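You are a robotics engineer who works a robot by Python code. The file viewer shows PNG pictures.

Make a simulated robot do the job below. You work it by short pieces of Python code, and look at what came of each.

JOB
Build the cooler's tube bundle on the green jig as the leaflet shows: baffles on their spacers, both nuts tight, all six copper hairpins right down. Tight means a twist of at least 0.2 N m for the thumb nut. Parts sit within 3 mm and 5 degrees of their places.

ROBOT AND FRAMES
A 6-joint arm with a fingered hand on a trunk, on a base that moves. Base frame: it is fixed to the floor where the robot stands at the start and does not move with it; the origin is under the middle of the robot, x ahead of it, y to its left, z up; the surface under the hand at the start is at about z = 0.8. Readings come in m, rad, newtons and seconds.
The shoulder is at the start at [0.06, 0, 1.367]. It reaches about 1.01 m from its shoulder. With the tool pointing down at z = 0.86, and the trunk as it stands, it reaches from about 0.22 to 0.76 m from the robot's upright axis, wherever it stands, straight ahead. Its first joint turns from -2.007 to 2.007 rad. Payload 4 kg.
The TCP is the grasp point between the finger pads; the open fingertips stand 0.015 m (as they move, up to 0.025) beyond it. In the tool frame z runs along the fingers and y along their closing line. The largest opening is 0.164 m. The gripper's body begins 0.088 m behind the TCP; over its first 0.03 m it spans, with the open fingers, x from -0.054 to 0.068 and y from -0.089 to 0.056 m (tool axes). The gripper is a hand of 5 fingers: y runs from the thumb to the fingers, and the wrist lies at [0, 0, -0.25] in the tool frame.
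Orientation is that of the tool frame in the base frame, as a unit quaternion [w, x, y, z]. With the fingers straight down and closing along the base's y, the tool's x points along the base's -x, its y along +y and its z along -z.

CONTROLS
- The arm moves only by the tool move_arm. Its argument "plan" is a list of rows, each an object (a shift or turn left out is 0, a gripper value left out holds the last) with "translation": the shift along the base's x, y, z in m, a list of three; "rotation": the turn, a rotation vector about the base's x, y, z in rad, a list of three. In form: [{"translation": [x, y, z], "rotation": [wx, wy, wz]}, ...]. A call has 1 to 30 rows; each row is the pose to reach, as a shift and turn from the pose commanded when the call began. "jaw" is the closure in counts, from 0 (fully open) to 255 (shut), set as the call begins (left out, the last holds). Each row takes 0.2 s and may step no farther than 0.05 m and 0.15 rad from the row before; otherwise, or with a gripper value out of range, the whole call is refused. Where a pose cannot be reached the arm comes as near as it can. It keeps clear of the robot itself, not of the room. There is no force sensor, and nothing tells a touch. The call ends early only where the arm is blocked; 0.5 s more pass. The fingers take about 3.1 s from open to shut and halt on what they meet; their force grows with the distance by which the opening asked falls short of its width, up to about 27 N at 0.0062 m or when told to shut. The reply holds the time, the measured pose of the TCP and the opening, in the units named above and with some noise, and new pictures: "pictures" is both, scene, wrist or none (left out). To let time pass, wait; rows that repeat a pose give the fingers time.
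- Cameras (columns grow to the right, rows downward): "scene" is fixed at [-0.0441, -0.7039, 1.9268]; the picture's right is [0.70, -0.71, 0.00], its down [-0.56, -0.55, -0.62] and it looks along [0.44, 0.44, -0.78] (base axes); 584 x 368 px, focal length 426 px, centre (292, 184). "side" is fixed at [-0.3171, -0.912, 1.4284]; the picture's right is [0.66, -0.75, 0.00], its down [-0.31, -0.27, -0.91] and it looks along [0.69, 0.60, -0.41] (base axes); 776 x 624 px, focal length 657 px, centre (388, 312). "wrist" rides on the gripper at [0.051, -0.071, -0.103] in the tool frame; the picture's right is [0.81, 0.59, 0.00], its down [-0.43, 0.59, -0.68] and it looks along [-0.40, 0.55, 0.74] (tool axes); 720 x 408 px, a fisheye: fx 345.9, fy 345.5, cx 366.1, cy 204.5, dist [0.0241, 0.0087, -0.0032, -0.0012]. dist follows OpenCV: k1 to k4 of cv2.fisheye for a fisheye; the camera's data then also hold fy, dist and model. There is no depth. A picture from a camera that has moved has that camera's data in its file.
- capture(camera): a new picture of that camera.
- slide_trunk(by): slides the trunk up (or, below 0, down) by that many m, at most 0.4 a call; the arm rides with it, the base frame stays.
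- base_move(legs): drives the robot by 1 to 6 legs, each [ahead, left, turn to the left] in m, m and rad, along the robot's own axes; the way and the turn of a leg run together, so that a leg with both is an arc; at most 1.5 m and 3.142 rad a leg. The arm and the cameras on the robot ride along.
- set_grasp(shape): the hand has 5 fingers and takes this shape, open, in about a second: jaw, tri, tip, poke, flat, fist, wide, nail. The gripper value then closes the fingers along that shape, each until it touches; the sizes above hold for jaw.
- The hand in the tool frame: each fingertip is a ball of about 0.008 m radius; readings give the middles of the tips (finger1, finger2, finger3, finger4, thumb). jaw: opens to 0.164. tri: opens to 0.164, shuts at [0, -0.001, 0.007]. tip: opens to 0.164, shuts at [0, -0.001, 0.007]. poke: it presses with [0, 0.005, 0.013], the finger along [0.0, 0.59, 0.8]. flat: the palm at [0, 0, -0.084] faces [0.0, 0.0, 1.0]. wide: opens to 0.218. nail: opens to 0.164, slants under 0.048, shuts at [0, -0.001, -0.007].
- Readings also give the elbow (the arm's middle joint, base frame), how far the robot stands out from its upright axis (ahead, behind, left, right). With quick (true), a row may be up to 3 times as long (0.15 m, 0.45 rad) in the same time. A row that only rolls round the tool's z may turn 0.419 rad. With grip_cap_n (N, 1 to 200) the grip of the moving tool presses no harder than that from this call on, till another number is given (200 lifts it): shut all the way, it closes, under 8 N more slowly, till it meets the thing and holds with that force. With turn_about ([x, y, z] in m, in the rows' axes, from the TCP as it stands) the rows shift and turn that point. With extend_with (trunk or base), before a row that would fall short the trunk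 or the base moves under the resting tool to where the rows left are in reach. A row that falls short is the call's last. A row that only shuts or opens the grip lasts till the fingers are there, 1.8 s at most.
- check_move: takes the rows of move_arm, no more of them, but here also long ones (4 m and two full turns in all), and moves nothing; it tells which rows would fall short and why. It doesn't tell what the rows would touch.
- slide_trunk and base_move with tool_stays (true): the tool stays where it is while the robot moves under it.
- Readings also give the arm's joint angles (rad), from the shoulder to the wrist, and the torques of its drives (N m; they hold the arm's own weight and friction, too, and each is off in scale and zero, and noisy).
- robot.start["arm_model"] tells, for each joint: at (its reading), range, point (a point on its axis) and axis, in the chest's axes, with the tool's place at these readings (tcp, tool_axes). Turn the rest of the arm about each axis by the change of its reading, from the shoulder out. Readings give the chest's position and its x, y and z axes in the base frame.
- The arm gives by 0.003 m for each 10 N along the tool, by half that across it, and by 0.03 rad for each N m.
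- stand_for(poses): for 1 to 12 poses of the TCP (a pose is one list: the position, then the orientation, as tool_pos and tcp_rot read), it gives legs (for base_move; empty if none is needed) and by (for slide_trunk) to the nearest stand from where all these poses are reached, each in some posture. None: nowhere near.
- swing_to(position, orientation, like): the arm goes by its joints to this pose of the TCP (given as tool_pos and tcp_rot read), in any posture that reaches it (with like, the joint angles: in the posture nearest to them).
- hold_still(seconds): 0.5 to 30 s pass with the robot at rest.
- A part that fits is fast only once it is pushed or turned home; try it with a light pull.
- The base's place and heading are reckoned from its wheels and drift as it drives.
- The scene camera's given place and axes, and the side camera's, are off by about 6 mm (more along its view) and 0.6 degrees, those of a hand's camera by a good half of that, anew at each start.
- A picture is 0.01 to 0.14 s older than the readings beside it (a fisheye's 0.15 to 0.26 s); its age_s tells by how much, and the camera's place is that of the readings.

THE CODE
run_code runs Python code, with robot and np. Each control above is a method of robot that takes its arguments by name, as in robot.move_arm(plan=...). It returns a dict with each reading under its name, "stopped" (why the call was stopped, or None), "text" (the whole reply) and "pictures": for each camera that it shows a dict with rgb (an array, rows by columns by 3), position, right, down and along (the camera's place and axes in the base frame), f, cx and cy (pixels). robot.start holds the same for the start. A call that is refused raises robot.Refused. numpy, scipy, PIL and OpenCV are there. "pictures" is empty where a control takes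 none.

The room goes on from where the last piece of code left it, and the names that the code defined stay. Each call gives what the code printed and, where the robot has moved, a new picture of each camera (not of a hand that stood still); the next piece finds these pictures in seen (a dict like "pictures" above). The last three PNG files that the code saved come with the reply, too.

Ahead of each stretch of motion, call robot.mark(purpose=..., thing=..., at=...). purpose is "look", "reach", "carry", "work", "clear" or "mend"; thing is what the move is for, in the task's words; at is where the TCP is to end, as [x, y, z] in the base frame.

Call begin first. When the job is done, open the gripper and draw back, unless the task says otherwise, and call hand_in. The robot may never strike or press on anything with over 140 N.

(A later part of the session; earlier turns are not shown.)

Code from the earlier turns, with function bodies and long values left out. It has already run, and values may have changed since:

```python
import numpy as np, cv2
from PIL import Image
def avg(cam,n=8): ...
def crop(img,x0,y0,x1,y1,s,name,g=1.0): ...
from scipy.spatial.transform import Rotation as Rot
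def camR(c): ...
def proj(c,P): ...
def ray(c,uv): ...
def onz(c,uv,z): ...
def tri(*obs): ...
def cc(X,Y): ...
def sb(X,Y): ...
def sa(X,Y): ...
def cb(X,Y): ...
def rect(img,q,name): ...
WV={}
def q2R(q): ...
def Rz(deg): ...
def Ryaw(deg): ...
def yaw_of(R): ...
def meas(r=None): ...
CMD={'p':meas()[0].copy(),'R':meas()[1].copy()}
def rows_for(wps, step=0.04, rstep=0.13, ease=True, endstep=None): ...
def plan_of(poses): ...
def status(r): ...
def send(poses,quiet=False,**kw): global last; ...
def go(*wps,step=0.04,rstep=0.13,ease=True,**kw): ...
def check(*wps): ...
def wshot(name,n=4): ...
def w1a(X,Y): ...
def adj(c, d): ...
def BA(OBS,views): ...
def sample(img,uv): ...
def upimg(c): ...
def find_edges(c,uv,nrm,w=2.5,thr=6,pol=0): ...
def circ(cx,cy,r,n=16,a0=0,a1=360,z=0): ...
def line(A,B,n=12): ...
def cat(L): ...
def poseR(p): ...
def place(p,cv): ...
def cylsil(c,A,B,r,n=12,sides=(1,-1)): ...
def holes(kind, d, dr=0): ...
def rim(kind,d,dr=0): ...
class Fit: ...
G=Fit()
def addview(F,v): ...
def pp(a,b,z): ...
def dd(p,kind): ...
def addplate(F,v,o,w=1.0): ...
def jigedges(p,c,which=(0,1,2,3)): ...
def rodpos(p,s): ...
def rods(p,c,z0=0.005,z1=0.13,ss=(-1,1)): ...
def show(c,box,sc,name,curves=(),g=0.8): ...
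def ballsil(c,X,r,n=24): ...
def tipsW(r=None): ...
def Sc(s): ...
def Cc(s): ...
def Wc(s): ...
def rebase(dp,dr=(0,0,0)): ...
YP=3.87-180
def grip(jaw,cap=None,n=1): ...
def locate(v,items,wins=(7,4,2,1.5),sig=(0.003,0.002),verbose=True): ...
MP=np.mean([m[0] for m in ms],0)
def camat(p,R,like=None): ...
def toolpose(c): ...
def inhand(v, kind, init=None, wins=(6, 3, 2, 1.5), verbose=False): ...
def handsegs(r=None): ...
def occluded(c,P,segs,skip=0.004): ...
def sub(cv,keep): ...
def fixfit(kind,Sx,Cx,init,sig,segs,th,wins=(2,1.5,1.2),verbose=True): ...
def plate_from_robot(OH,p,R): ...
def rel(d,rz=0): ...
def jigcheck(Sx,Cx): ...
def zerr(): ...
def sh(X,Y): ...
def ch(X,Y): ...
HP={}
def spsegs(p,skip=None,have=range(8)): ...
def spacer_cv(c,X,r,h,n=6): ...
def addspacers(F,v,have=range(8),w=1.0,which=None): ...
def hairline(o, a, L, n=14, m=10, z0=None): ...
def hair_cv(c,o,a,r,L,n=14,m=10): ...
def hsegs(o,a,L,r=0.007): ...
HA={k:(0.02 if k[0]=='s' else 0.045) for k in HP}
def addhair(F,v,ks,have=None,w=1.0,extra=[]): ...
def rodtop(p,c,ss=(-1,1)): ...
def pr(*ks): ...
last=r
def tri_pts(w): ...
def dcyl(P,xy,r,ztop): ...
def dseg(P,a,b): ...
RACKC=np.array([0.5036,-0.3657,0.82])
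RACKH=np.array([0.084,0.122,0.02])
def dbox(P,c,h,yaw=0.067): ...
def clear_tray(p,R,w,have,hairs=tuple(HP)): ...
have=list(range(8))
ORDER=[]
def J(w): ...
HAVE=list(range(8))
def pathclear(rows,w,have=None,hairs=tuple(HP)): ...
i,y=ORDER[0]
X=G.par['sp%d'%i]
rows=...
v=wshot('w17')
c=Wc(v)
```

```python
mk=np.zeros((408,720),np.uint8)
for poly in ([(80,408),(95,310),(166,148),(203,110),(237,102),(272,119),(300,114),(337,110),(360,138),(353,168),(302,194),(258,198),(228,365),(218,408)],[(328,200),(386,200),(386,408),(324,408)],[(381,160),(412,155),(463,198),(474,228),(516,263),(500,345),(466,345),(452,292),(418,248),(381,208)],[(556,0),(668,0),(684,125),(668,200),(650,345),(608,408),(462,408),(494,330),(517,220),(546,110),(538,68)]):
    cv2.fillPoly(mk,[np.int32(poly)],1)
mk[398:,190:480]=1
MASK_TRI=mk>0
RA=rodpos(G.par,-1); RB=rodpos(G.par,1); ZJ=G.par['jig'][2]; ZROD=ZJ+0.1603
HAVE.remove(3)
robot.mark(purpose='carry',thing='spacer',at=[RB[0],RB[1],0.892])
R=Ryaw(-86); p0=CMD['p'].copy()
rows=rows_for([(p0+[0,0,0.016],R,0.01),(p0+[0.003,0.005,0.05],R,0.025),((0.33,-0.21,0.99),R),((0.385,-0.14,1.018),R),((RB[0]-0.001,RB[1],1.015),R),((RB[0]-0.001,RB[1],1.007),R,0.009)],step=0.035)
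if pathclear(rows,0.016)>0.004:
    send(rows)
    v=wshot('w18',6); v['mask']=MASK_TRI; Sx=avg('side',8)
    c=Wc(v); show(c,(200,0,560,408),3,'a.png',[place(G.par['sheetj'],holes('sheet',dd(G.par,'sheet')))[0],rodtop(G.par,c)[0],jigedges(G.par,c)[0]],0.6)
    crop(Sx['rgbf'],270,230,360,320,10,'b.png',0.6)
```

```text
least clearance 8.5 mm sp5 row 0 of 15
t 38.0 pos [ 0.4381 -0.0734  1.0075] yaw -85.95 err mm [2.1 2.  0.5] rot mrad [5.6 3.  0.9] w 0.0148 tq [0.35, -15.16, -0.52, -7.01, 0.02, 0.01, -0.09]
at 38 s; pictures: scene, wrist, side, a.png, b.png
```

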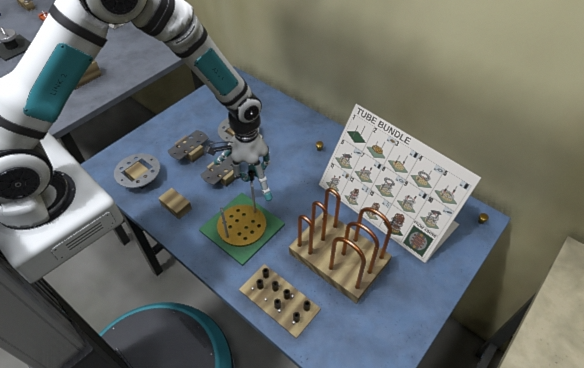

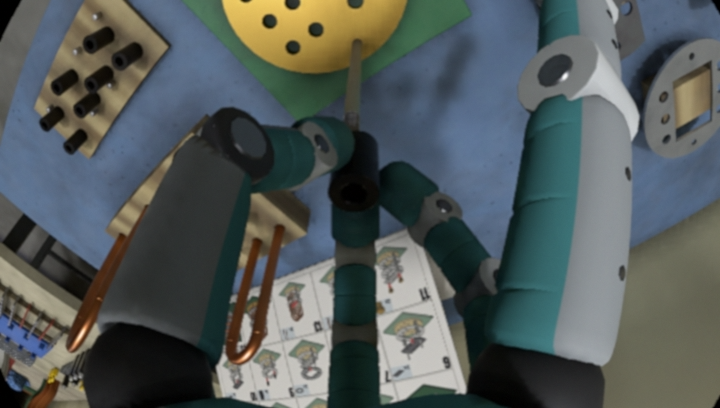

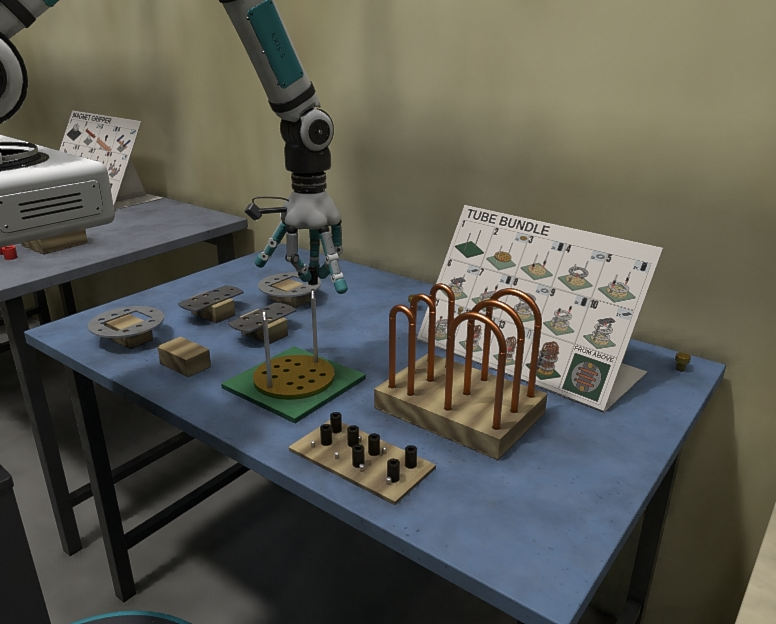

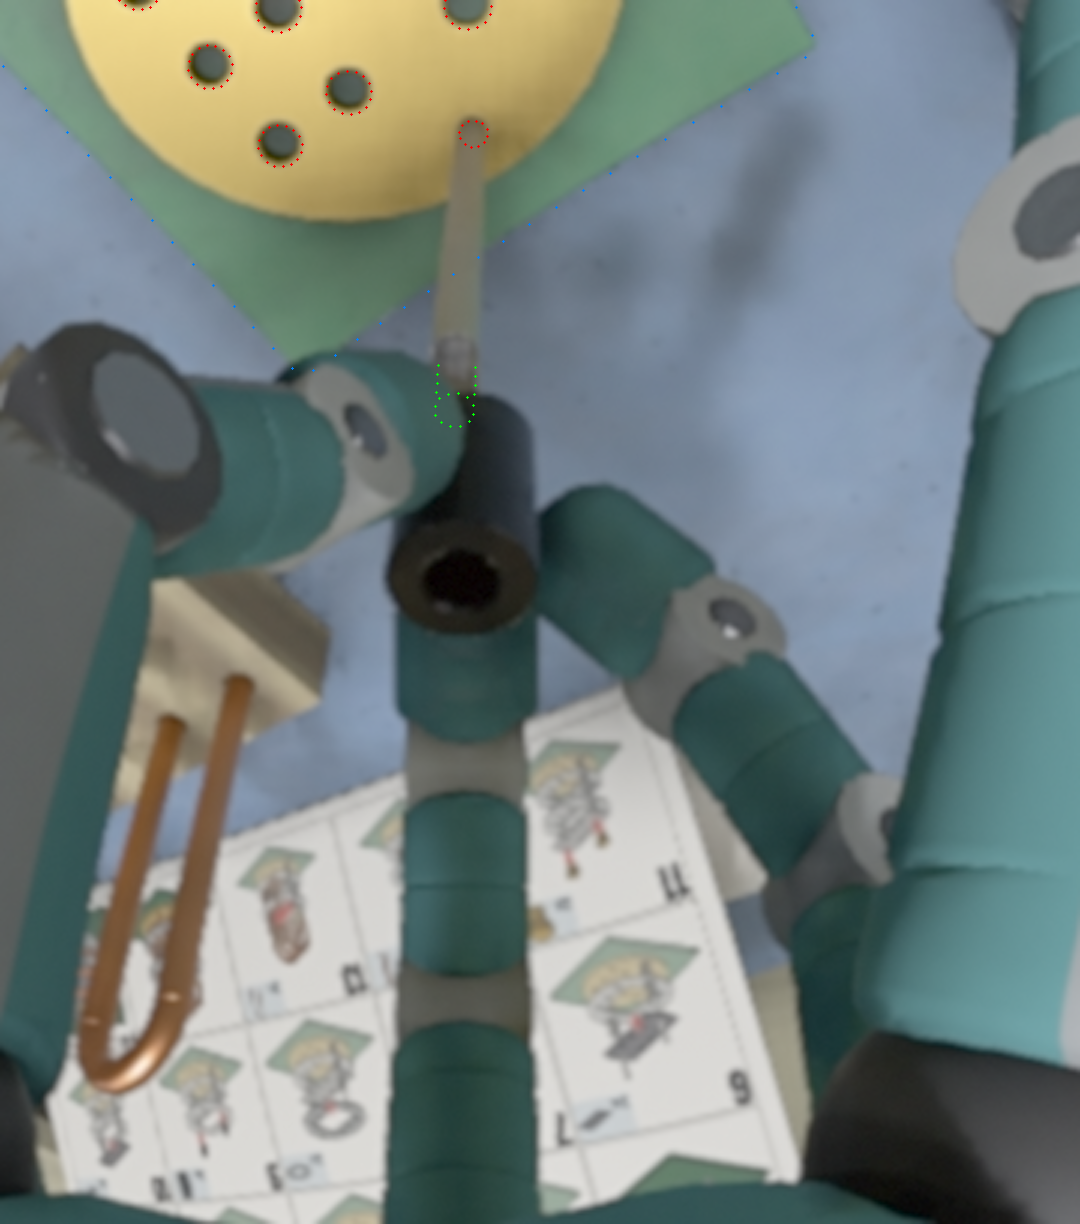

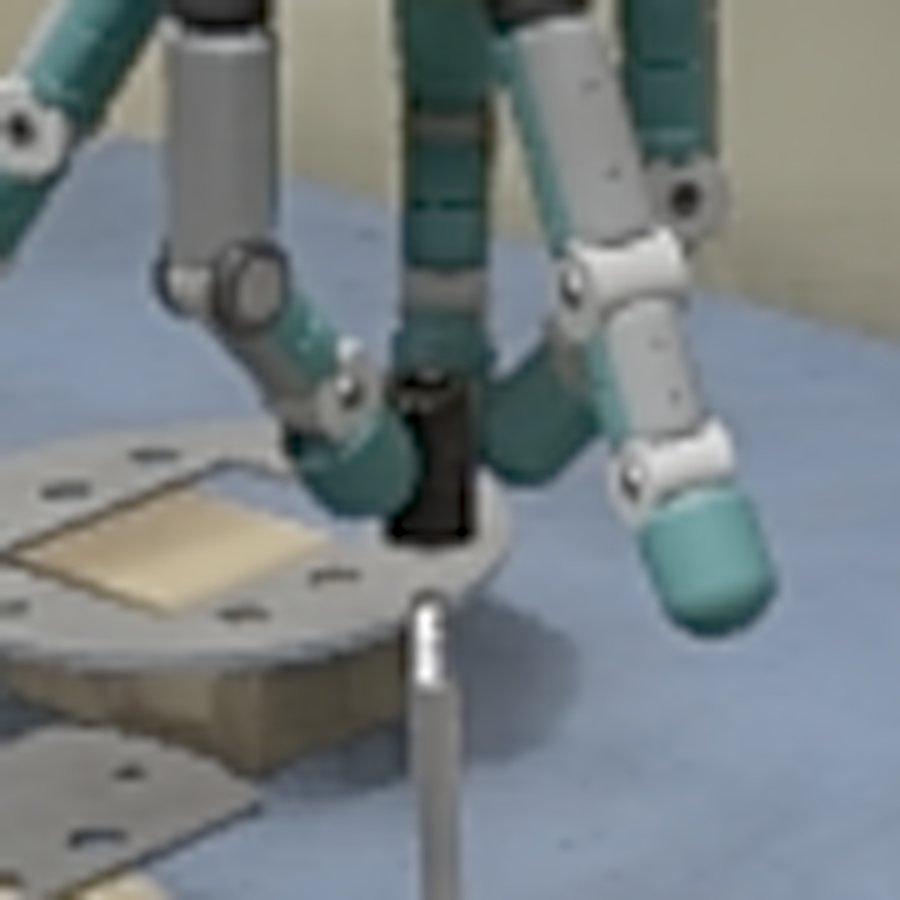

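```python
SPR=0.009; SPB=0.0043; SPH=0.030
def tiltR(t): return Rot.from_rotvec([t[0],t[1],0]).as_matrix()
def held_cyl(c,o,r,h,parts,n=8):
    # o: bottom centre, tilt
    R=tiltR(o[3:5]); cl=R.T@(c['position']-o[:3]); az=np.degrees(np.arctan2(-cl[1],-cl[0])); c2={'position':cl}; L=[]
    if 's' in parts: L.append(cylsil(c2,[0,0,0.002],[0,0,h-0.002],r,n))
    if 'b' in parts: L.append(circ(0,0,r,n,az+105,az+255,0))
    if 't' in parts: L.append(circ(0,0,r,2*n,0,360,h))
    if 'f' in parts: L.append(circ(0,0,r,n,az-75,az+75,h))
    a,b=cat(L); return a@R.T+o[:3],b@R.T+o[:3]
STACK={'plate':('sheet',G.par['sheetj'].copy()),'ztop':0.8205,'hidden':False}
def scene_items(F,cf,c0,segs_extra=[],rodss=(-1,1)):
    kind,o=STACK['plate']; d=dd(G.par,kind); n=len(holes(kind,d)[0])
    occ=STACK.get('occ',[])+segs_extra
    def add(nm,fn,w=1.0,occ=occ):
        keep=~occluded(c0,fn(F.par,c0)[0],occ,skip=0.012) if occ else np.ones(len(fn(F.par,c0)[0]),bool)
        F.item(nm,cf,lambda p,c:sub(fn(p,c),keep),w)
    add('h',lambda p,c:place(o,sub(holes(kind,d,p['dr'][0]),np.arange(n)>=24)),STACK.get('w',1.0))
    add('r',lambda p,c:place(o,rim(kind,d,p['dr'][0])),STACK.get('w',1.0))
    add('jig',jigedges)
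    if STACK['ztop']-ZJ<0.12: add('rods',lambda p,c:rods(p,c,STACK['ztop']-ZJ+0.008,0.138,rodss))
    for j in HAVE:
        add('sp%d'%j,lambda p,c,j=j:spacer_cv(c,np.r_[G.par['sp%d'%j],0.836],SPR,SPH),0.7,occ+spsegs(G.par,j,HAVE))
def fit_spacer(v,Sx,rod,dz0=0.0295,verbose=False,name=None):
    F=Fit(); upimg(v); upimg(Sx)
    for k in G.par: F.add(k,G.par[k])
    F.par['jd']=F.par['jd'].copy(); F.par['jd'][1]=0.0037
    F.add('n',np.zeros(6),[.003]*3+[.0012]*3); F.add('dr',[0.0002],0.0003); F.add('rs',[SPR,SPB,SPR],0.0003)
    cf=lambda p:adj(adj(v,p['n']),p['W']); cS=Sc(Sx); cfs=lambda p:cS
    scene_items(F,cf,cf(F.par)); F.solve((6,3,2),free=['n','dr'],verbose=False)
    tp,tR=toolpose(adj(v,F.par['n']))
    F.add('o',np.r_[tp-[0,0,dz0],0,0],[.01,.01,.01,.1,.1])
    def prior(p):
        tp,tR=toolpose(adj(v,p['n'])); X=p['o'][:3]+tiltR(p['o'][3:])@[0,0,dz0-0.007]
        return np.r_[(tR.T@(X-tp)-[0,0,0.007])/[.0012,.0012,.0008],(tp-v['tp'])/0.0012]
    F.extra=[prior]
    F.item('st',cf,lambda p,c:held_cyl(c,p['o'],p['rs'][0],SPH,'t',10)); F.item('sb',cf,lambda p,c:held_cyl(c,p['o'],p['rs'][0],SPH,'sb',10))
    F.item('bore',cf,lambda p,c:held_cyl(c,p['o'],p['rs'][1],SPH,'t',10))
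    tips=tipsW(); segs=[(t,t+[0,0,0.001],0.0095) for t in tips]+[handsegs()[i] for i in (0,1,6,7)]
    fn=lambda p,c:held_cyl(c,p['o'],p['rs'][2],SPH,'sbf',10); keep=~occluded(cS,fn(F.par,cS)[0],segs,skip=0.012)
    F.item('S',cfs,lambda p,c:sub(fn(p,c),keep))
    m=v['mask']; 
    F.solve((5,3,2,1.5),thr=2.5,free=['n','dr','o','rs'],verbose=verbose)
    tp,tR=toolpose(adj(v,F.par['n'])); o=F.par['o']; F.tp=tp
    print('spacer bottom-rod',np.round((o[:3]-[rod[0],rod[1],ZROD])*1e3,2),'+-',np.round(F.sd['o']*1e3,2),'tilt',np.round(o[3:]*1e3),'tool-CMD',np.round((tp-CMD['p'])*1e3,2),'rs',F.par['rs']*1e3)
    if name:
        F.draw(cf,(300,60,420,230),6,'_1.png',0.5); u=proj(cS,o[:3]).astype(int); F.draw(cfs,(u[0]-15,u[1]-26,u[0]+15,u[1]+25),20,'_2.png',0.5)
        Image.fromarray(np.hstack([np.array(Image.open('_1.png')),np.array(Image.open('_2.png'))])).save(name)
        import os; os.remove('_1.png'); os.remove('_2.png')
    return F
mk=MASK_TRI.astype(np.uint8).copy(); cv2.ellipse(mk,((355,191),(60,48),0),0,-1); cv2.fillPoly(mk,[np.int32([(358,128),(386,128),(386,190),(356,190)])],0); MASK_SP=mk>0
v['mask']=MASK_SP
K=fit_spacer(v,Sx,RB,verbose=True,name='a.png')
```

```text
h:63/192,0.08 r:32/72,0.10 jig:34/80,0.17 rods:39/80,0.51 sp0:24/24,0.16 sp1:24/24,0.21 sp2:24/24,0.27 sp4:21/21,0.32 sp5:24/24,0.35 sp6:24/24,0.27 sp7:24/24,0.28 st:18/20,0.31 sb:19/30,0.20 bore:19/20,0.45 S:31/33,0.26
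n [-1.02  0.32  1.89  0.21  1.11 -0.47] +- [1.29 0.75 0.48 0.21 0.36 0.31]
dr [-0.03] +- [0.04]
o [439.64 -73.78 980.81   6.37 -18.77] +- [0.22 0.17 0.26 4.85 6.02]
rs [9.31 4.55 8.74] +- [0.06 0.06 0.19]
spacer bottom-rod [ 2.68  1.64 10.67] +- [0.22 0.17 0.26 4.85 6.02] tilt [  6. -19.] tool-CMD [2.85 1.2  1.18] rs [9.3097 4.5549 8.7404]
at 38 s; pictures: a.png
```

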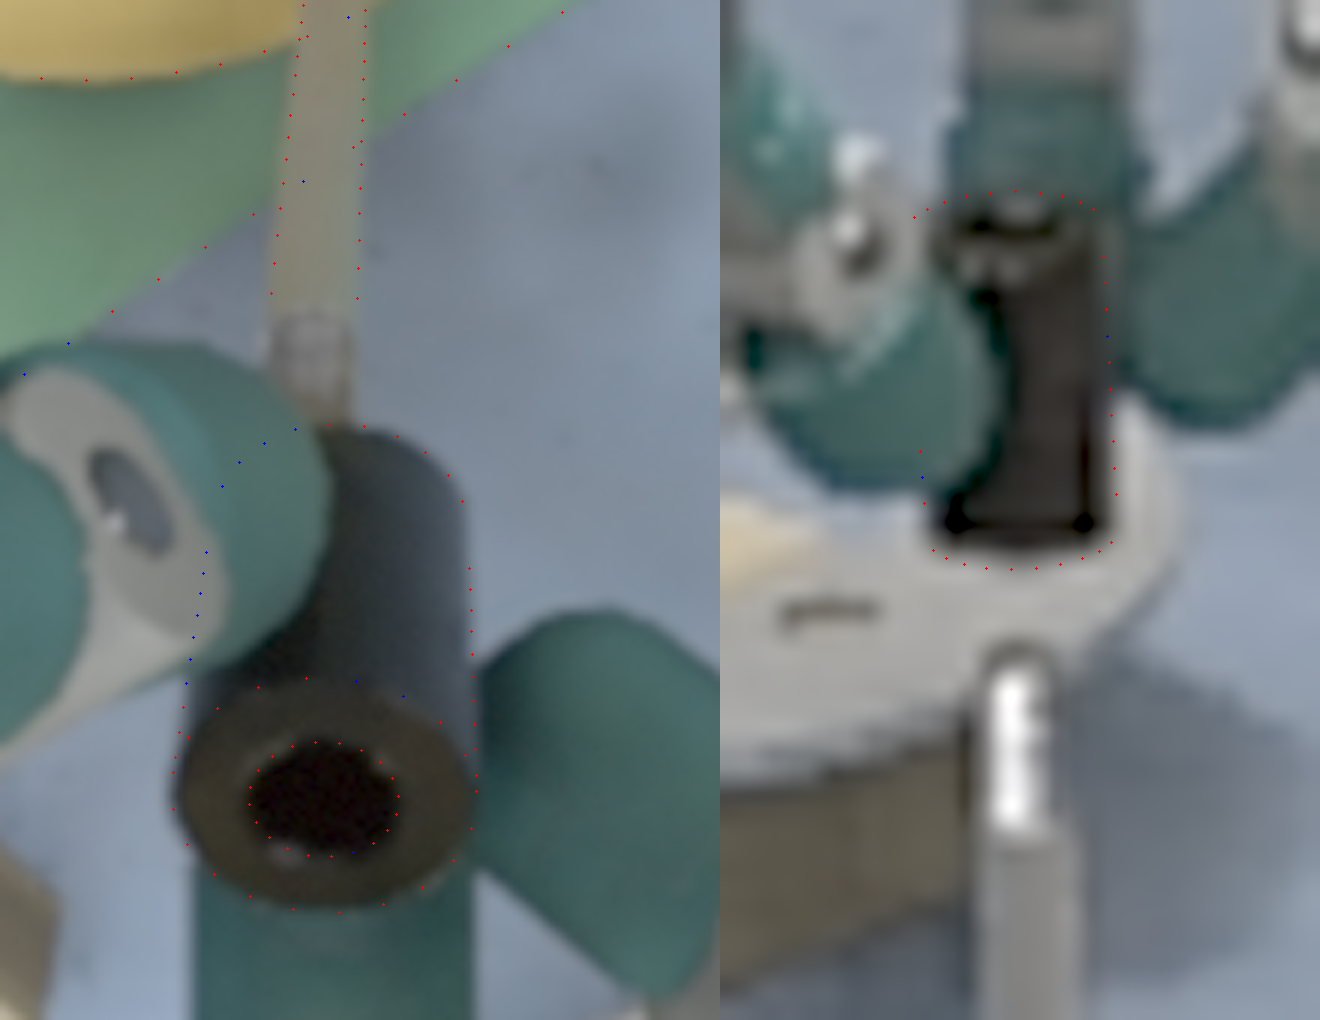

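```python
def slip(v0,v1,box=(328,165,383,215)):
    x0,y0,x1,y1=box; f=lambda v:cv2.GaussianBlur(np.log(v['rgbf'].mean(2)+8).astype(np.float32),(0,0),1.0)
    a=f(v0)[y0:y1,x0:x1]; b=f(v1)[y0-25:y1+45,x0-20:x1+20]; m=cv2.matchTemplate(b,a,cv2.TM_CCOEFF_NORMED); _,s,_,l=cv2.minMaxLoc(m)
    print('slip px',l[0]-20,l[1]-25,'score %.2f'%s); return np.hypot(l[0]-20,l[1]-25)
d=-(K.par['o'][:2]-RB[:2])*1e3; gap=(K.par['o'][2]-ZROD)*1e3
send([rel((d[0],d[1],-3)),rel((d[0],d[1],-gap+2)),rel((d[0],d[1],-gap-4)),rel((d[0],d[1],-gap-13)),rel((d[0],d[1],-gap-23))])
v=wshot('w19',3); s=slip(WV['w18'],v)
if s<3 and zerr()<2.5:
    go((np.r_[CMD['p'][:2],0.8905],CMD['R']),step=0.025)
    v=wshot('w20',3); slip(WV['w18'],v)
Sx=avg('side',4); crop(Sx['rgbf'],240,260,380,400,6,'a.png',0.6)
```

```text
t 39.4 pos [ 0.435  -0.0764  0.9735] yaw -85.95 err mm [1.7 0.7 0.2] rot mrad [7.  1.7 0.9] w 0.0148 tq [0.63, -15.32, 0.02, -4.85, -0.26, 0.57, 0.05] 
slip px 0 0 score 0.90
t 40.7 pos [ 0.4357 -0.0765  0.8916] yaw -85.87 err mm [2.4 0.6 1.1] rot mrad [5.6 3.  2.3] w 0.0147 tq [1.44, -14.93, -0.87, -2.82, -0.2, 0.75, -0.05] 
slip px 2 -24 score 0.49
at 41 s; pictures: scene, wrist, side, a.png
```

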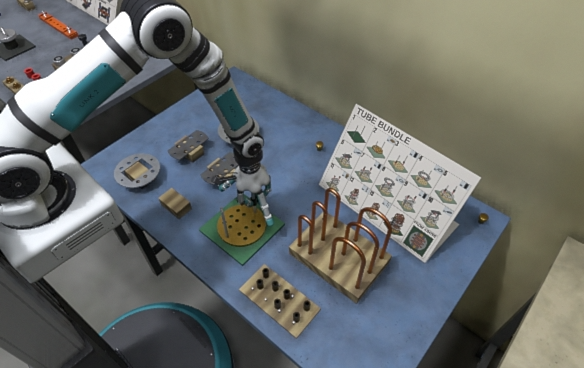

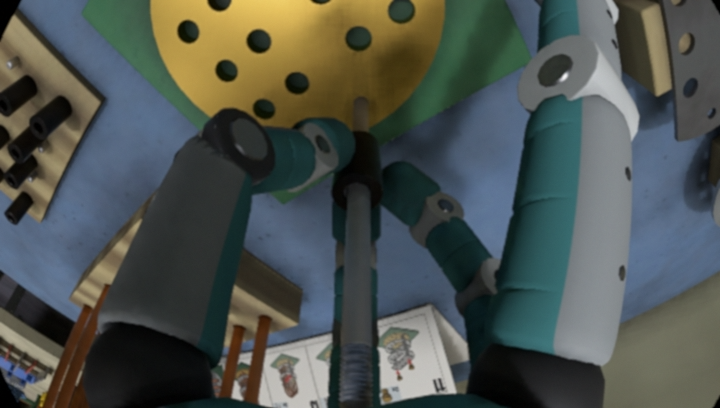

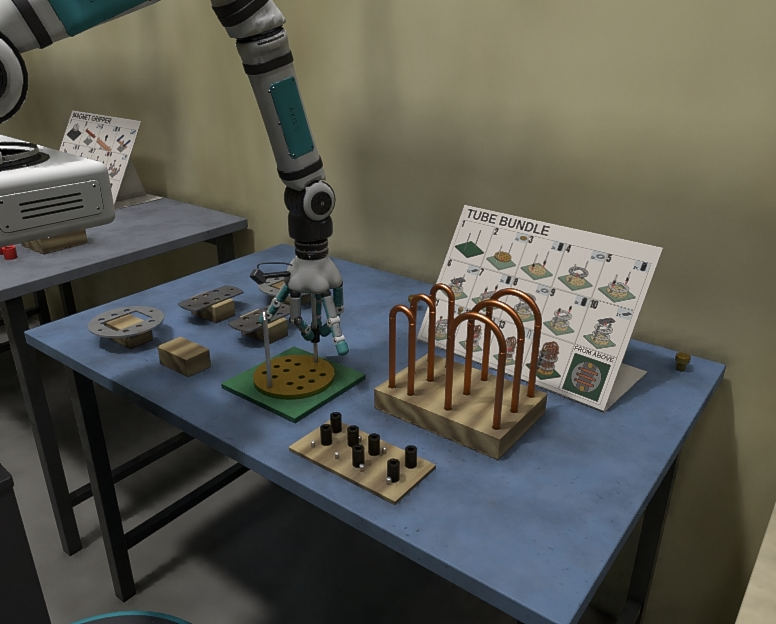

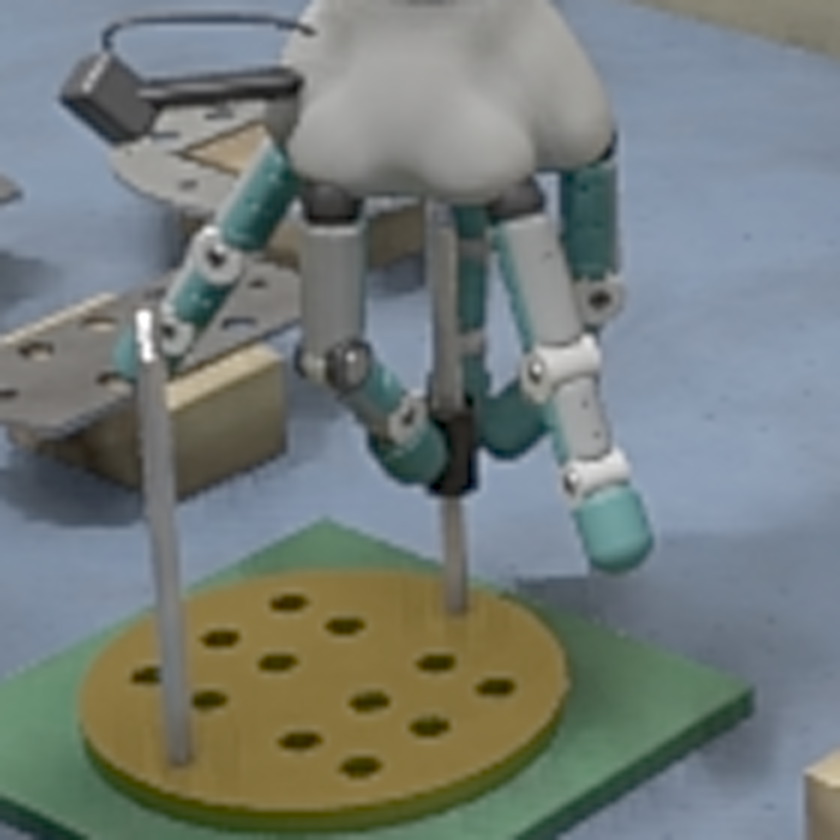

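```python
def tri_pts(w):
    out=[]
    for ang in (270,54,126):
        d=np.array([np.cos(np.radians(ang)),np.sin(np.radians(ang)),0]); rt=w/2+0.008
        t=d*rt+[0,0,0.006]; k=d*(0.042+0.35*rt)+[0,0,-0.040]; b=d*0.042+[0,0,-0.092]; m=d*(0.021+0.77*rt if rt<0.09 else rt)*0.85+[0,0,-0.012]
        for a,c,r in ((t,m,0.010),(m,k,0.011),(k,b,0.012)): out+=[np.r_[a+(c-a)*s,r] for s in np.linspace(0,1,5)]
    for s in (1,-1):
        for t in ([s*0.113,-0.037,-0.0105],[s*0.098,-0.032,0.0005]):
            t=np.array(t); b=np.array([s*0.04,-0.013,-0.092]); out+=[np.r_[t+(b-t)*u,0.010+0.002*u] for u in np.linspace(0,1,12)]
    out+=[np.r_[MP,0.022],np.r_[MP*[.75,.75,1]+[0,0,-0.02],0.015]]
    return np.array(out)
import itertools,functools
@functools.lru_cache(None)
def clr(i,y,j): return clear_tray(np.r_[G.par['sp%d'%i],0.835],Ryaw(y),0.026,[] if j is None else [j])[0]
best=None
for perm in itertools.permutations(HAVE):
    sc=0; o=[]
    for n,i in enumerate(perm):
        s,y=max((min([0.007,clr(i,y,None)]+[clr(i,y,j) for j in perm[n+1:]])-abs(y+86)*0.00004,y) for y in range(-146,-25,10)); sc+=s; o.append((i,y))
    if best is None or sc>best[0]: best=(sc,o)
ORDER=best[1]; h=list(HAVE)
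for i,y in ORDER: h.remove(i); print(i,y,clear_tray(np.r_[G.par['sp%d'%i],0.835],Ryaw(y),0.026,h))
robot.mark(purpose='clear',thing='spacer',at=[RB[0],RB[1],1.0])
grip(J(0.027),cap=8)
Sx=avg('side',3); crop(Sx['rgbf'],240,260,380,400,6,'a.png',0.6)
```

```text
0 -116 (np.float64(0.008210661820815814), 'sp1')
7 -86 (np.float64(0.006766491426418513), 'sp6')
2 -86 (np.float64(0.012460776720183439), 'sp4')
1 -86 (np.float64(0.007605902300803496), 'sp5')
4 -36 (np.float64(0.01089266373114531), 'sp5')
5 -86 (np.float64(0.031153745754940895), 'sp6')
6 -86 (np.float64(0.056367635781515435), 'rack')
t 42.2 pos [ 0.4344 -0.0772  0.8907] yaw -85.95 err mm [ 1.1 -0.1  0.2] rot mrad [5.6 3.  0.9] w 0.0285 tq [0.0, -17.01, -0.43, -5.82, -0.05, 0.11, -0.06] 
tips [[0.1081, -0.0356, -0.0068], [0.0125, 0.018, 0.0062], [-0.0127, 0.0176, 0.0058], [-0.1115, -0.0365, -0.0091], [-0.0005, -0.0208, 0.0056]] radii [0.1138 0.0219 0.0217 0.1173 0.0208]
at 42 s; pictures: scene, wrist, side, a.png
```

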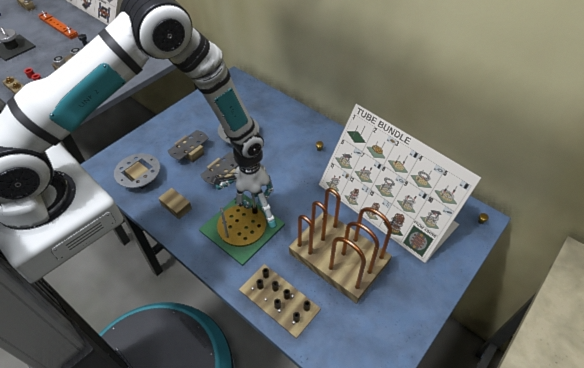

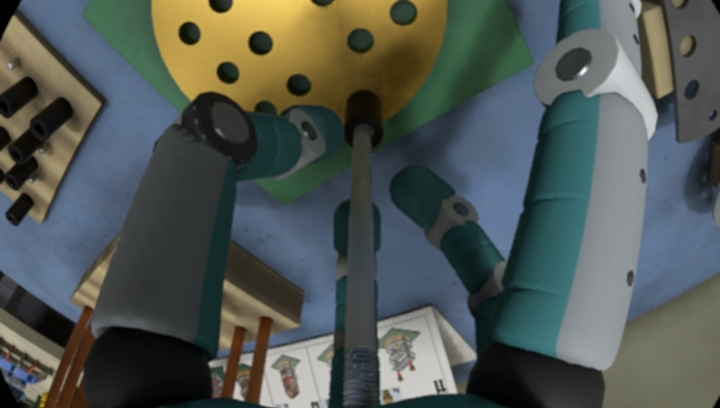

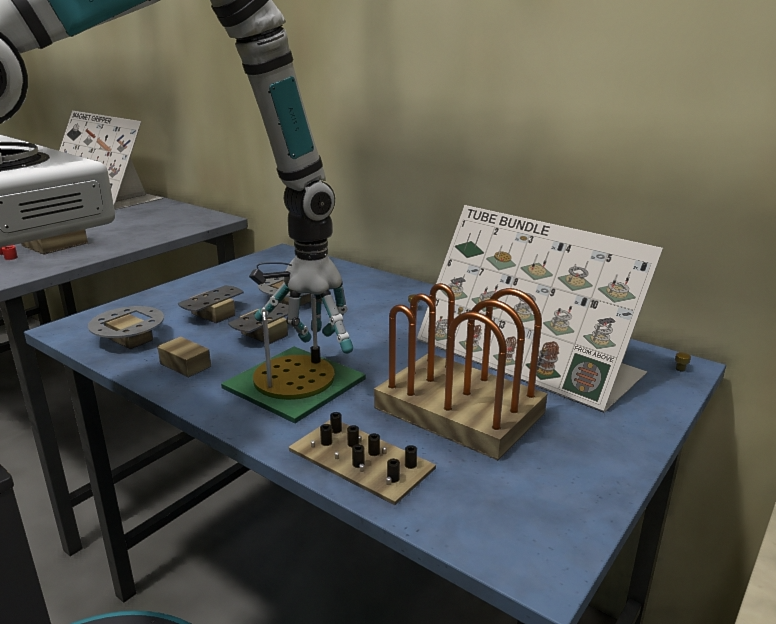

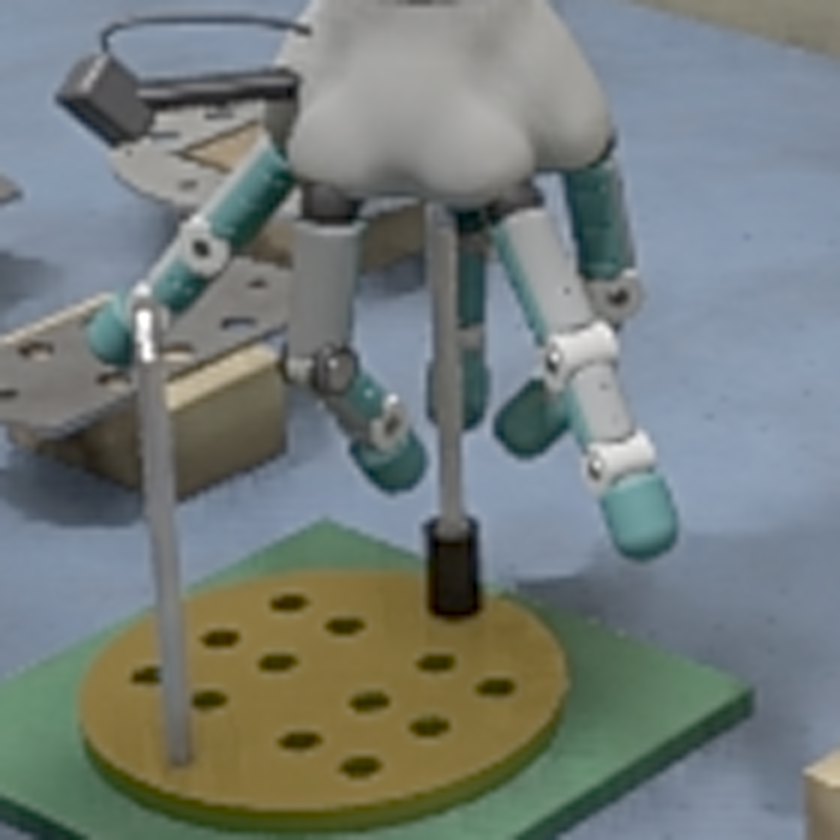

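```python
_ct=clear_tray
def clear_tray(p,R,w,have,hairs=tuple(HP)):
    d,k=_ct(p,R,w,have,hairs); Q=tri_pts(w); P=Q[:,:3]@R.T+p
    d2=(dcyl(P,G.par['jig'][:2],0.075,STACK['ztop'])-Q[:,3]).min()
    return (d,k) if d<d2 else (d2,'stack')
def reach_spacer(lead=[],w=0.027):
    i,y=ORDER[0]; X=G.par['sp%d'%i]-[0.0008,0.0006]
    y0=yaw_of(CMD['R']) if not lead else yaw_of(lead[-1][1])
    rows=rows_for(lead+[((X[0]*0.75+0.25*0.34,X[1]*0.7-0.3*0.15,0.965),Ryaw(y0+(y-y0)*0.8)),((X[0],X[1],0.87),Ryaw(y)),((X[0],X[1],0.8355),Ryaw(y),0.018)],step=0.04)
    return rows,i
def do_pick(rows,i,w=0.027,**kw):
    assert pathclear(rows,w,[j for j in HAVE if j!=i])>0.003
    robot.mark(purpose='reach',thing='spacer',at=[float(x) for x in rows[-1][0]])
    send(rows,**kw)
    r=grip(255,cap=8); assert 0.012<r['gripper_width']<0.019
    HAVE.remove(i); ORDER.pop(0)
def carry_spacer(rod,off=(2.0,1.0),tag='h'):
    robot.mark(purpose='carry',thing='spacer',at=[rod[0],rod[1],max(0.891,STACK['ztop']+0.03)])
    R=Ryaw(-86); p0=CMD['p'].copy(); R1=CMD['R']; T=np.array([rod[0]-off[0]*1e-3,rod[1]-off[1]*1e-3,1.006]); y0=yaw_of(R1)
    m=p0*0.45+T*0.55; m2=p0*0.12+T*0.88
    rows=rows_for([(p0+[0,0,0.016],R1,0.01),(p0+[0,0.002,0.05],R1,0.025),((m[0]-0.01,m[1],0.995),Ryaw(y0*0.2-86*0.8)),((m2[0],m2[1],1.018),R),(T+[0,0,0.008],R,0.02),(T,R,0.008)],step=0.04)
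    assert pathclear(rows,0.016)>0.003
    send(rows)
    v=wshot(tag,6); v['mask']=MASK_SP; Sx=avg('side',8)
    return fit_spacer(v,Sx,rod,name='a.png')
p0=CMD['p'].copy(); R=CMD['R']
rows,i=reach_spacer([(np.r_[p0[:2],0.995],R),((p0[0]-0.03,p0[1]-0.035,1.003),R)])
do_pick(rows,i)
K=carry_spacer(RA,tag='h2')
```

```text
least clearance 3.7 mm rod row 0 of 13
t 46.1 pos [ 0.3134 -0.2548  0.8354] yaw -115.83 err mm [ 0.9  0.1 -0.1] rot mrad [ 0.4 -4.5  2.9] w 0.0285 tq [-0.6, -16.11, -0.86, -2.93, 0.03, 0.23, -0.01] 
t 47.2 pos [ 0.3136 -0.2545  0.8357] yaw -115.83 err mm [1.1 0.4 0.2] rot mrad [ 0.4 -4.5  2.9] w 0.0141 tq [0.12, -15.06, -0.4, -3.57, -0.07, 0.09, 0.02] 
tips [[0.1113, -0.0361, -0.0091], [0.0089, 0.0118, 0.0071], [-0.0087, 0.0109, 0.007], [-0.1135, -0.0355, -0.0112], [-0.0004, -0.0159, 0.0071]] radii [0.117  0.0148 0.0139 0.1189 0.0159]
least clearance 7.6 mm rod row 4 of 12
t 50.6 pos [ 0.3148 -0.0838  1.0069] yaw -85.95 err mm [-0.1  0.7  0.9] rot mrad [ 4.3 -1.3  0.9] w 0.0139 tq [0.51, -12.05, -0.48, -4.52, -0.02, 0.11, -0.07] 
spacer bottom-rod [-1.02 -1.57  7.12] +- [0.21 0.16 0.24 4.06 6.83] tilt [-63. -13.] tool-CMD [ 0.59 -0.03  0.03] rs [9.3178 4.6859 8.838 ]
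at 51 s; pictures: scene, wrist, side, a.png
```

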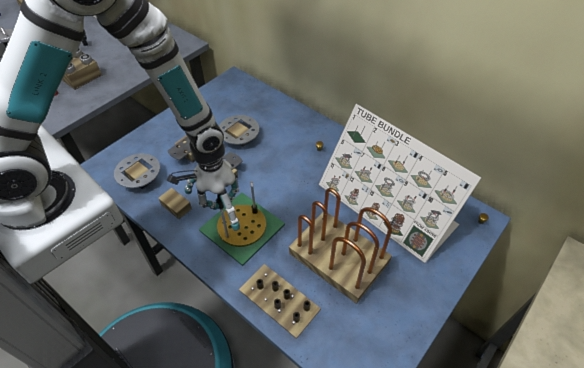

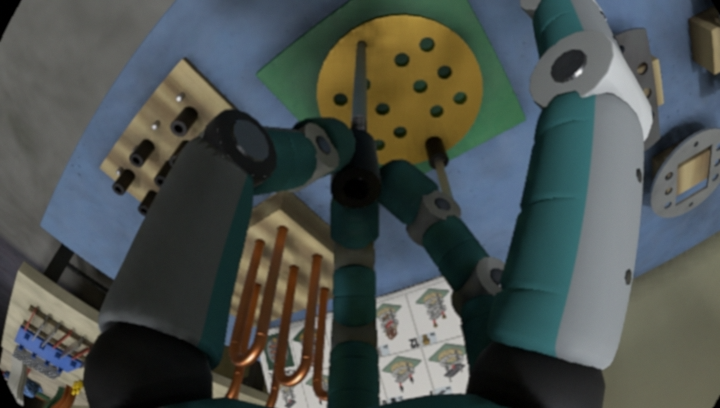

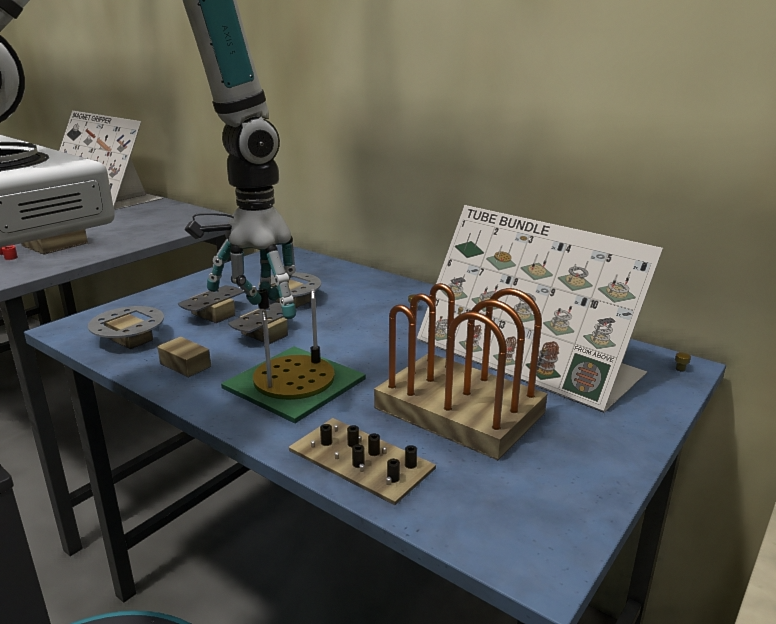

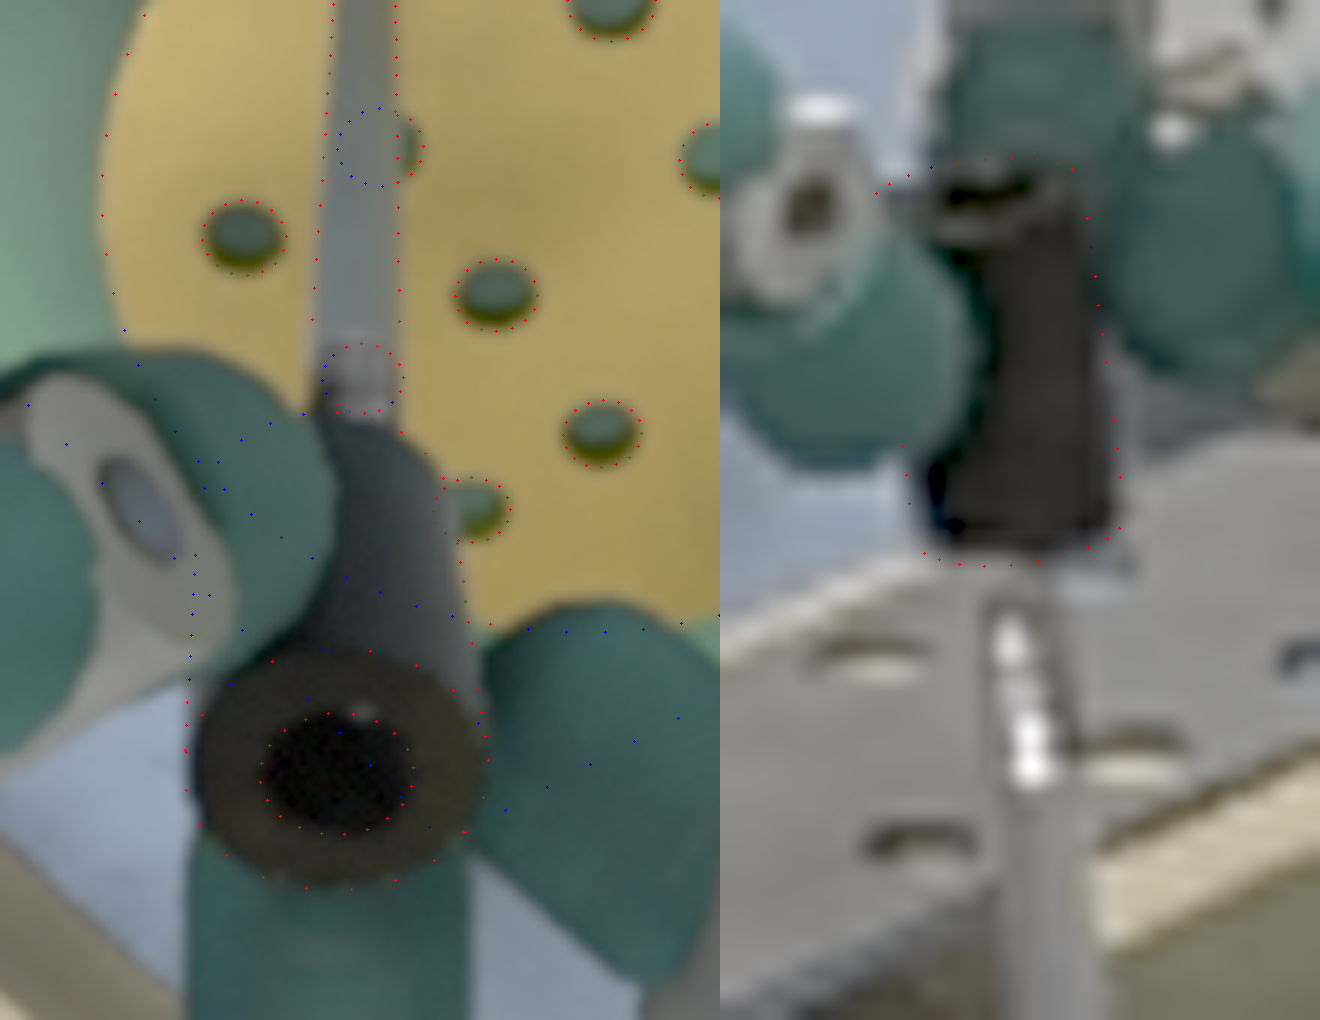

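```python
def insert_spacer(K,rod,v0):
    o=K.par['o']; b=(o[:2]-rod[:2])*1e3; gp=((o[:3]+tiltR(o[3:])@[0,0,0.023])[:2]-rod[:2])*1e3; gap=(o[2]-ZROD)*1e3
    assert np.hypot(*b)<5 and np.hypot(*(gp-b))<4
    e=-(b*0.8+gp*0.2); m=-(b*0.35+gp*0.65); f=-gp
    zfin=STACK['ztop']+(K.tp[2]-o[2])+0.0015-(K.tp[2]-CMD['p'][2]); zfin=max(zfin,0.8905)
    dmax=(CMD['p'][2]-zfin)*1e3
    send([rel((*e,-min(3,gap-2))),rel((*e,-gap+1.5)),rel((*e,-gap-4)),rel((*m,-gap-13)),rel((*f,-min(dmax,gap+23)))])
    v=wshot('tmp',3); s=slip(v0,v)
    assert s<5 and zerr()<2.5
    if CMD['p'][2]>zfin+0.0005: go((np.r_[CMD['p'][:2],zfin],CMD['R']),step=0.025 if CMD['p'][2]-zfin>0.03 else 0.012)
    assert zerr()<2.5
    robot.mark(purpose='clear',thing='spacer',at=[rod[0],rod[1],1.0])
    grip(J(0.027),cap=8)
    Sx=avg('side',3); crop(Sx['rgbf'],220,260,380,410,6,'a.png',0.6)
insert_spacer(K,RA,WV['h2'])
```

```text
t 52.1 pos [ 0.3174 -0.0841  0.9764] yaw -85.95 err mm [1.1 0.3 0.5] rot mrad [ 4.3 -1.3  0.9] w 0.0135 tq [0.4, -12.98, -0.2, -4.32, 0.04, -0.18, -0.1] 
slip px 1 -1 score 0.94
t 53.6 pos [ 0.3163 -0.0839  0.8909] yaw -85.87 err mm [0.  0.5 0.4] rot mrad [0.  0.  2.3] w 0.0134 tq [0.58, -14.11, -0.06, -2.59, -0.04, 0.09, -0.06] 
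t 55.1 pos [ 0.3163 -0.0841  0.8911] yaw -85.87 err mm [0.  0.3 0.6] rot mrad [2.8 0.1 2.3] w 0.0271 tq [0.16, -14.1, -0.31, -1.99, -0.07, 0.14, -0.08] 
tips [[0.1106, -0.0362, -0.0096], [0.0133, 0.0168, 0.0057], [-0.013, 0.0158, 0.0061], [-0.1092, -0.0348, -0.007], [-0.0001, -0.0211, 0.0065]] radii [0.1164 0.0214 0.0205 0.1146 0.0211]
at 55 s; pictures: scene, wrist, side, a.png
```

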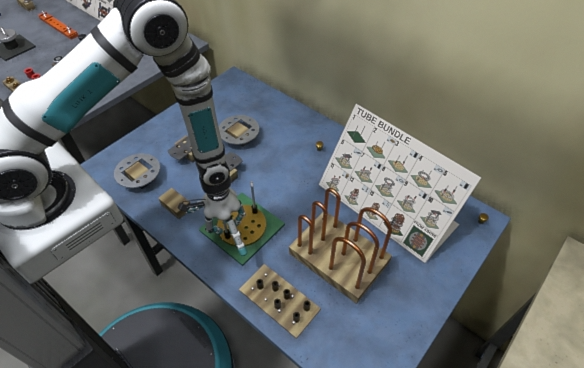

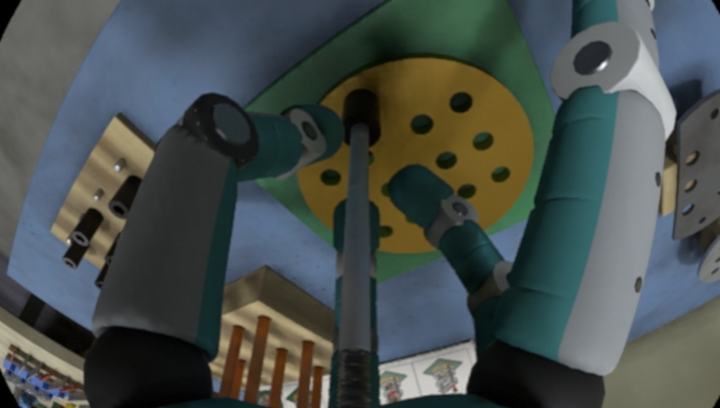

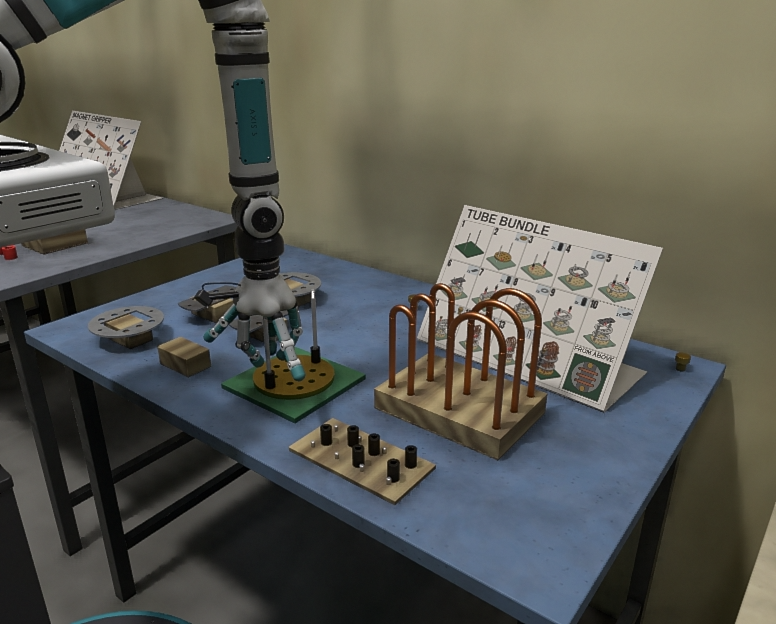

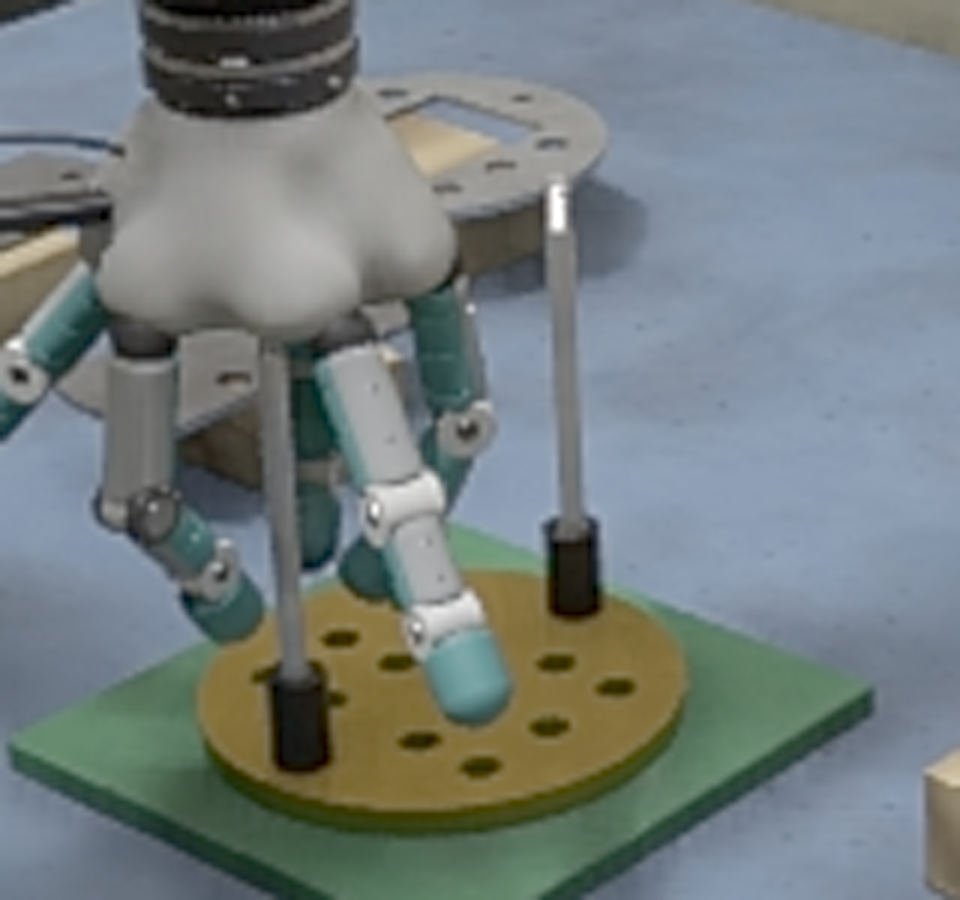

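```python
X=G.par['ring1']; print(X)
p0=CMD['p'].copy(); R=CMD['R']
robot.mark(purpose='reach',thing='ring baffle',at=[X[0],X[1],0.8465])
rows=rows_for([(np.r_[p0[:2],0.995],R)],step=0.04)[:-1]
r1=rows_for([(np.r_[p0[:2],0.998],R),((0.31,-0.03,1.005),Ryaw(-100)),((0.285,0.20,0.96),Ryaw(-155)),((X[0]-0.0005,X[1]-0.001,0.90),Ryaw(YP))],step=0.04,rstep=0.14)
pathclear(r1,0.027)
for k,(p,Rr) in enumerate(r1): print(k,p,round(yaw_of(Rr)),'%.1f'%(clear_tray(p,Rr,min(0.164,0.027+0.0106*max(0,k-0)),HAVE)[0]*1e3),end=' | ')
print(robot.check_move(plan=plan_of(r1))['text'])
```

```text
[0.2699 0.3248 0.8426 0.067 ]
least clearance 6.4 mm rod row 0 of 16
0 [ 0.3163 -0.0844  0.9102] -86 6.4 | 1 [ 0.3163 -0.0844  0.9495] -86 11.7 | 2 [ 0.3163 -0.0844  0.9888] -86 19.9 | 3 [ 0.3135 -0.0609  1.001 ] -92 23.4 | 4 [ 0.31   -0.0302  1.005 ] -100 30.3 | 5 [0.3064 0.0027 0.9986] -108 41.9 | 6 [0.3029 0.0357 0.9921] -116 61.0 | 7 [0.2993 0.0687 0.9857] -124 83.8 | 8 [0.2957 0.1017 0.9792] -131 109.1 | 9 [0.2921 0.1347 0.9728] -139 136.4 | 10 [0.2885 0.1677 0.9663] -147 165.8 | 11 [0.2849 0.2007 0.9596] -155 193.3 | 12 [0.2805 0.2359 0.9426] -161 211.6 | 13 [0.276  0.2711 0.9256] -167 229.6 | 14 [0.2716 0.3063 0.9085] -173 251.0 | 15 [0.2694 0.3238 0.9   ] -176 263.0 | every row is in reach
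fingertips at the last pose, as now bent (base frame): [[0.378, 0.368, 0.909], [0.284, 0.308, 0.894], [0.259, 0.307, 0.894], [0.159, 0.352, 0.907], [0.268, 0.345, 0.893]]
at 55 s; pictures: scene, wrist, side
```

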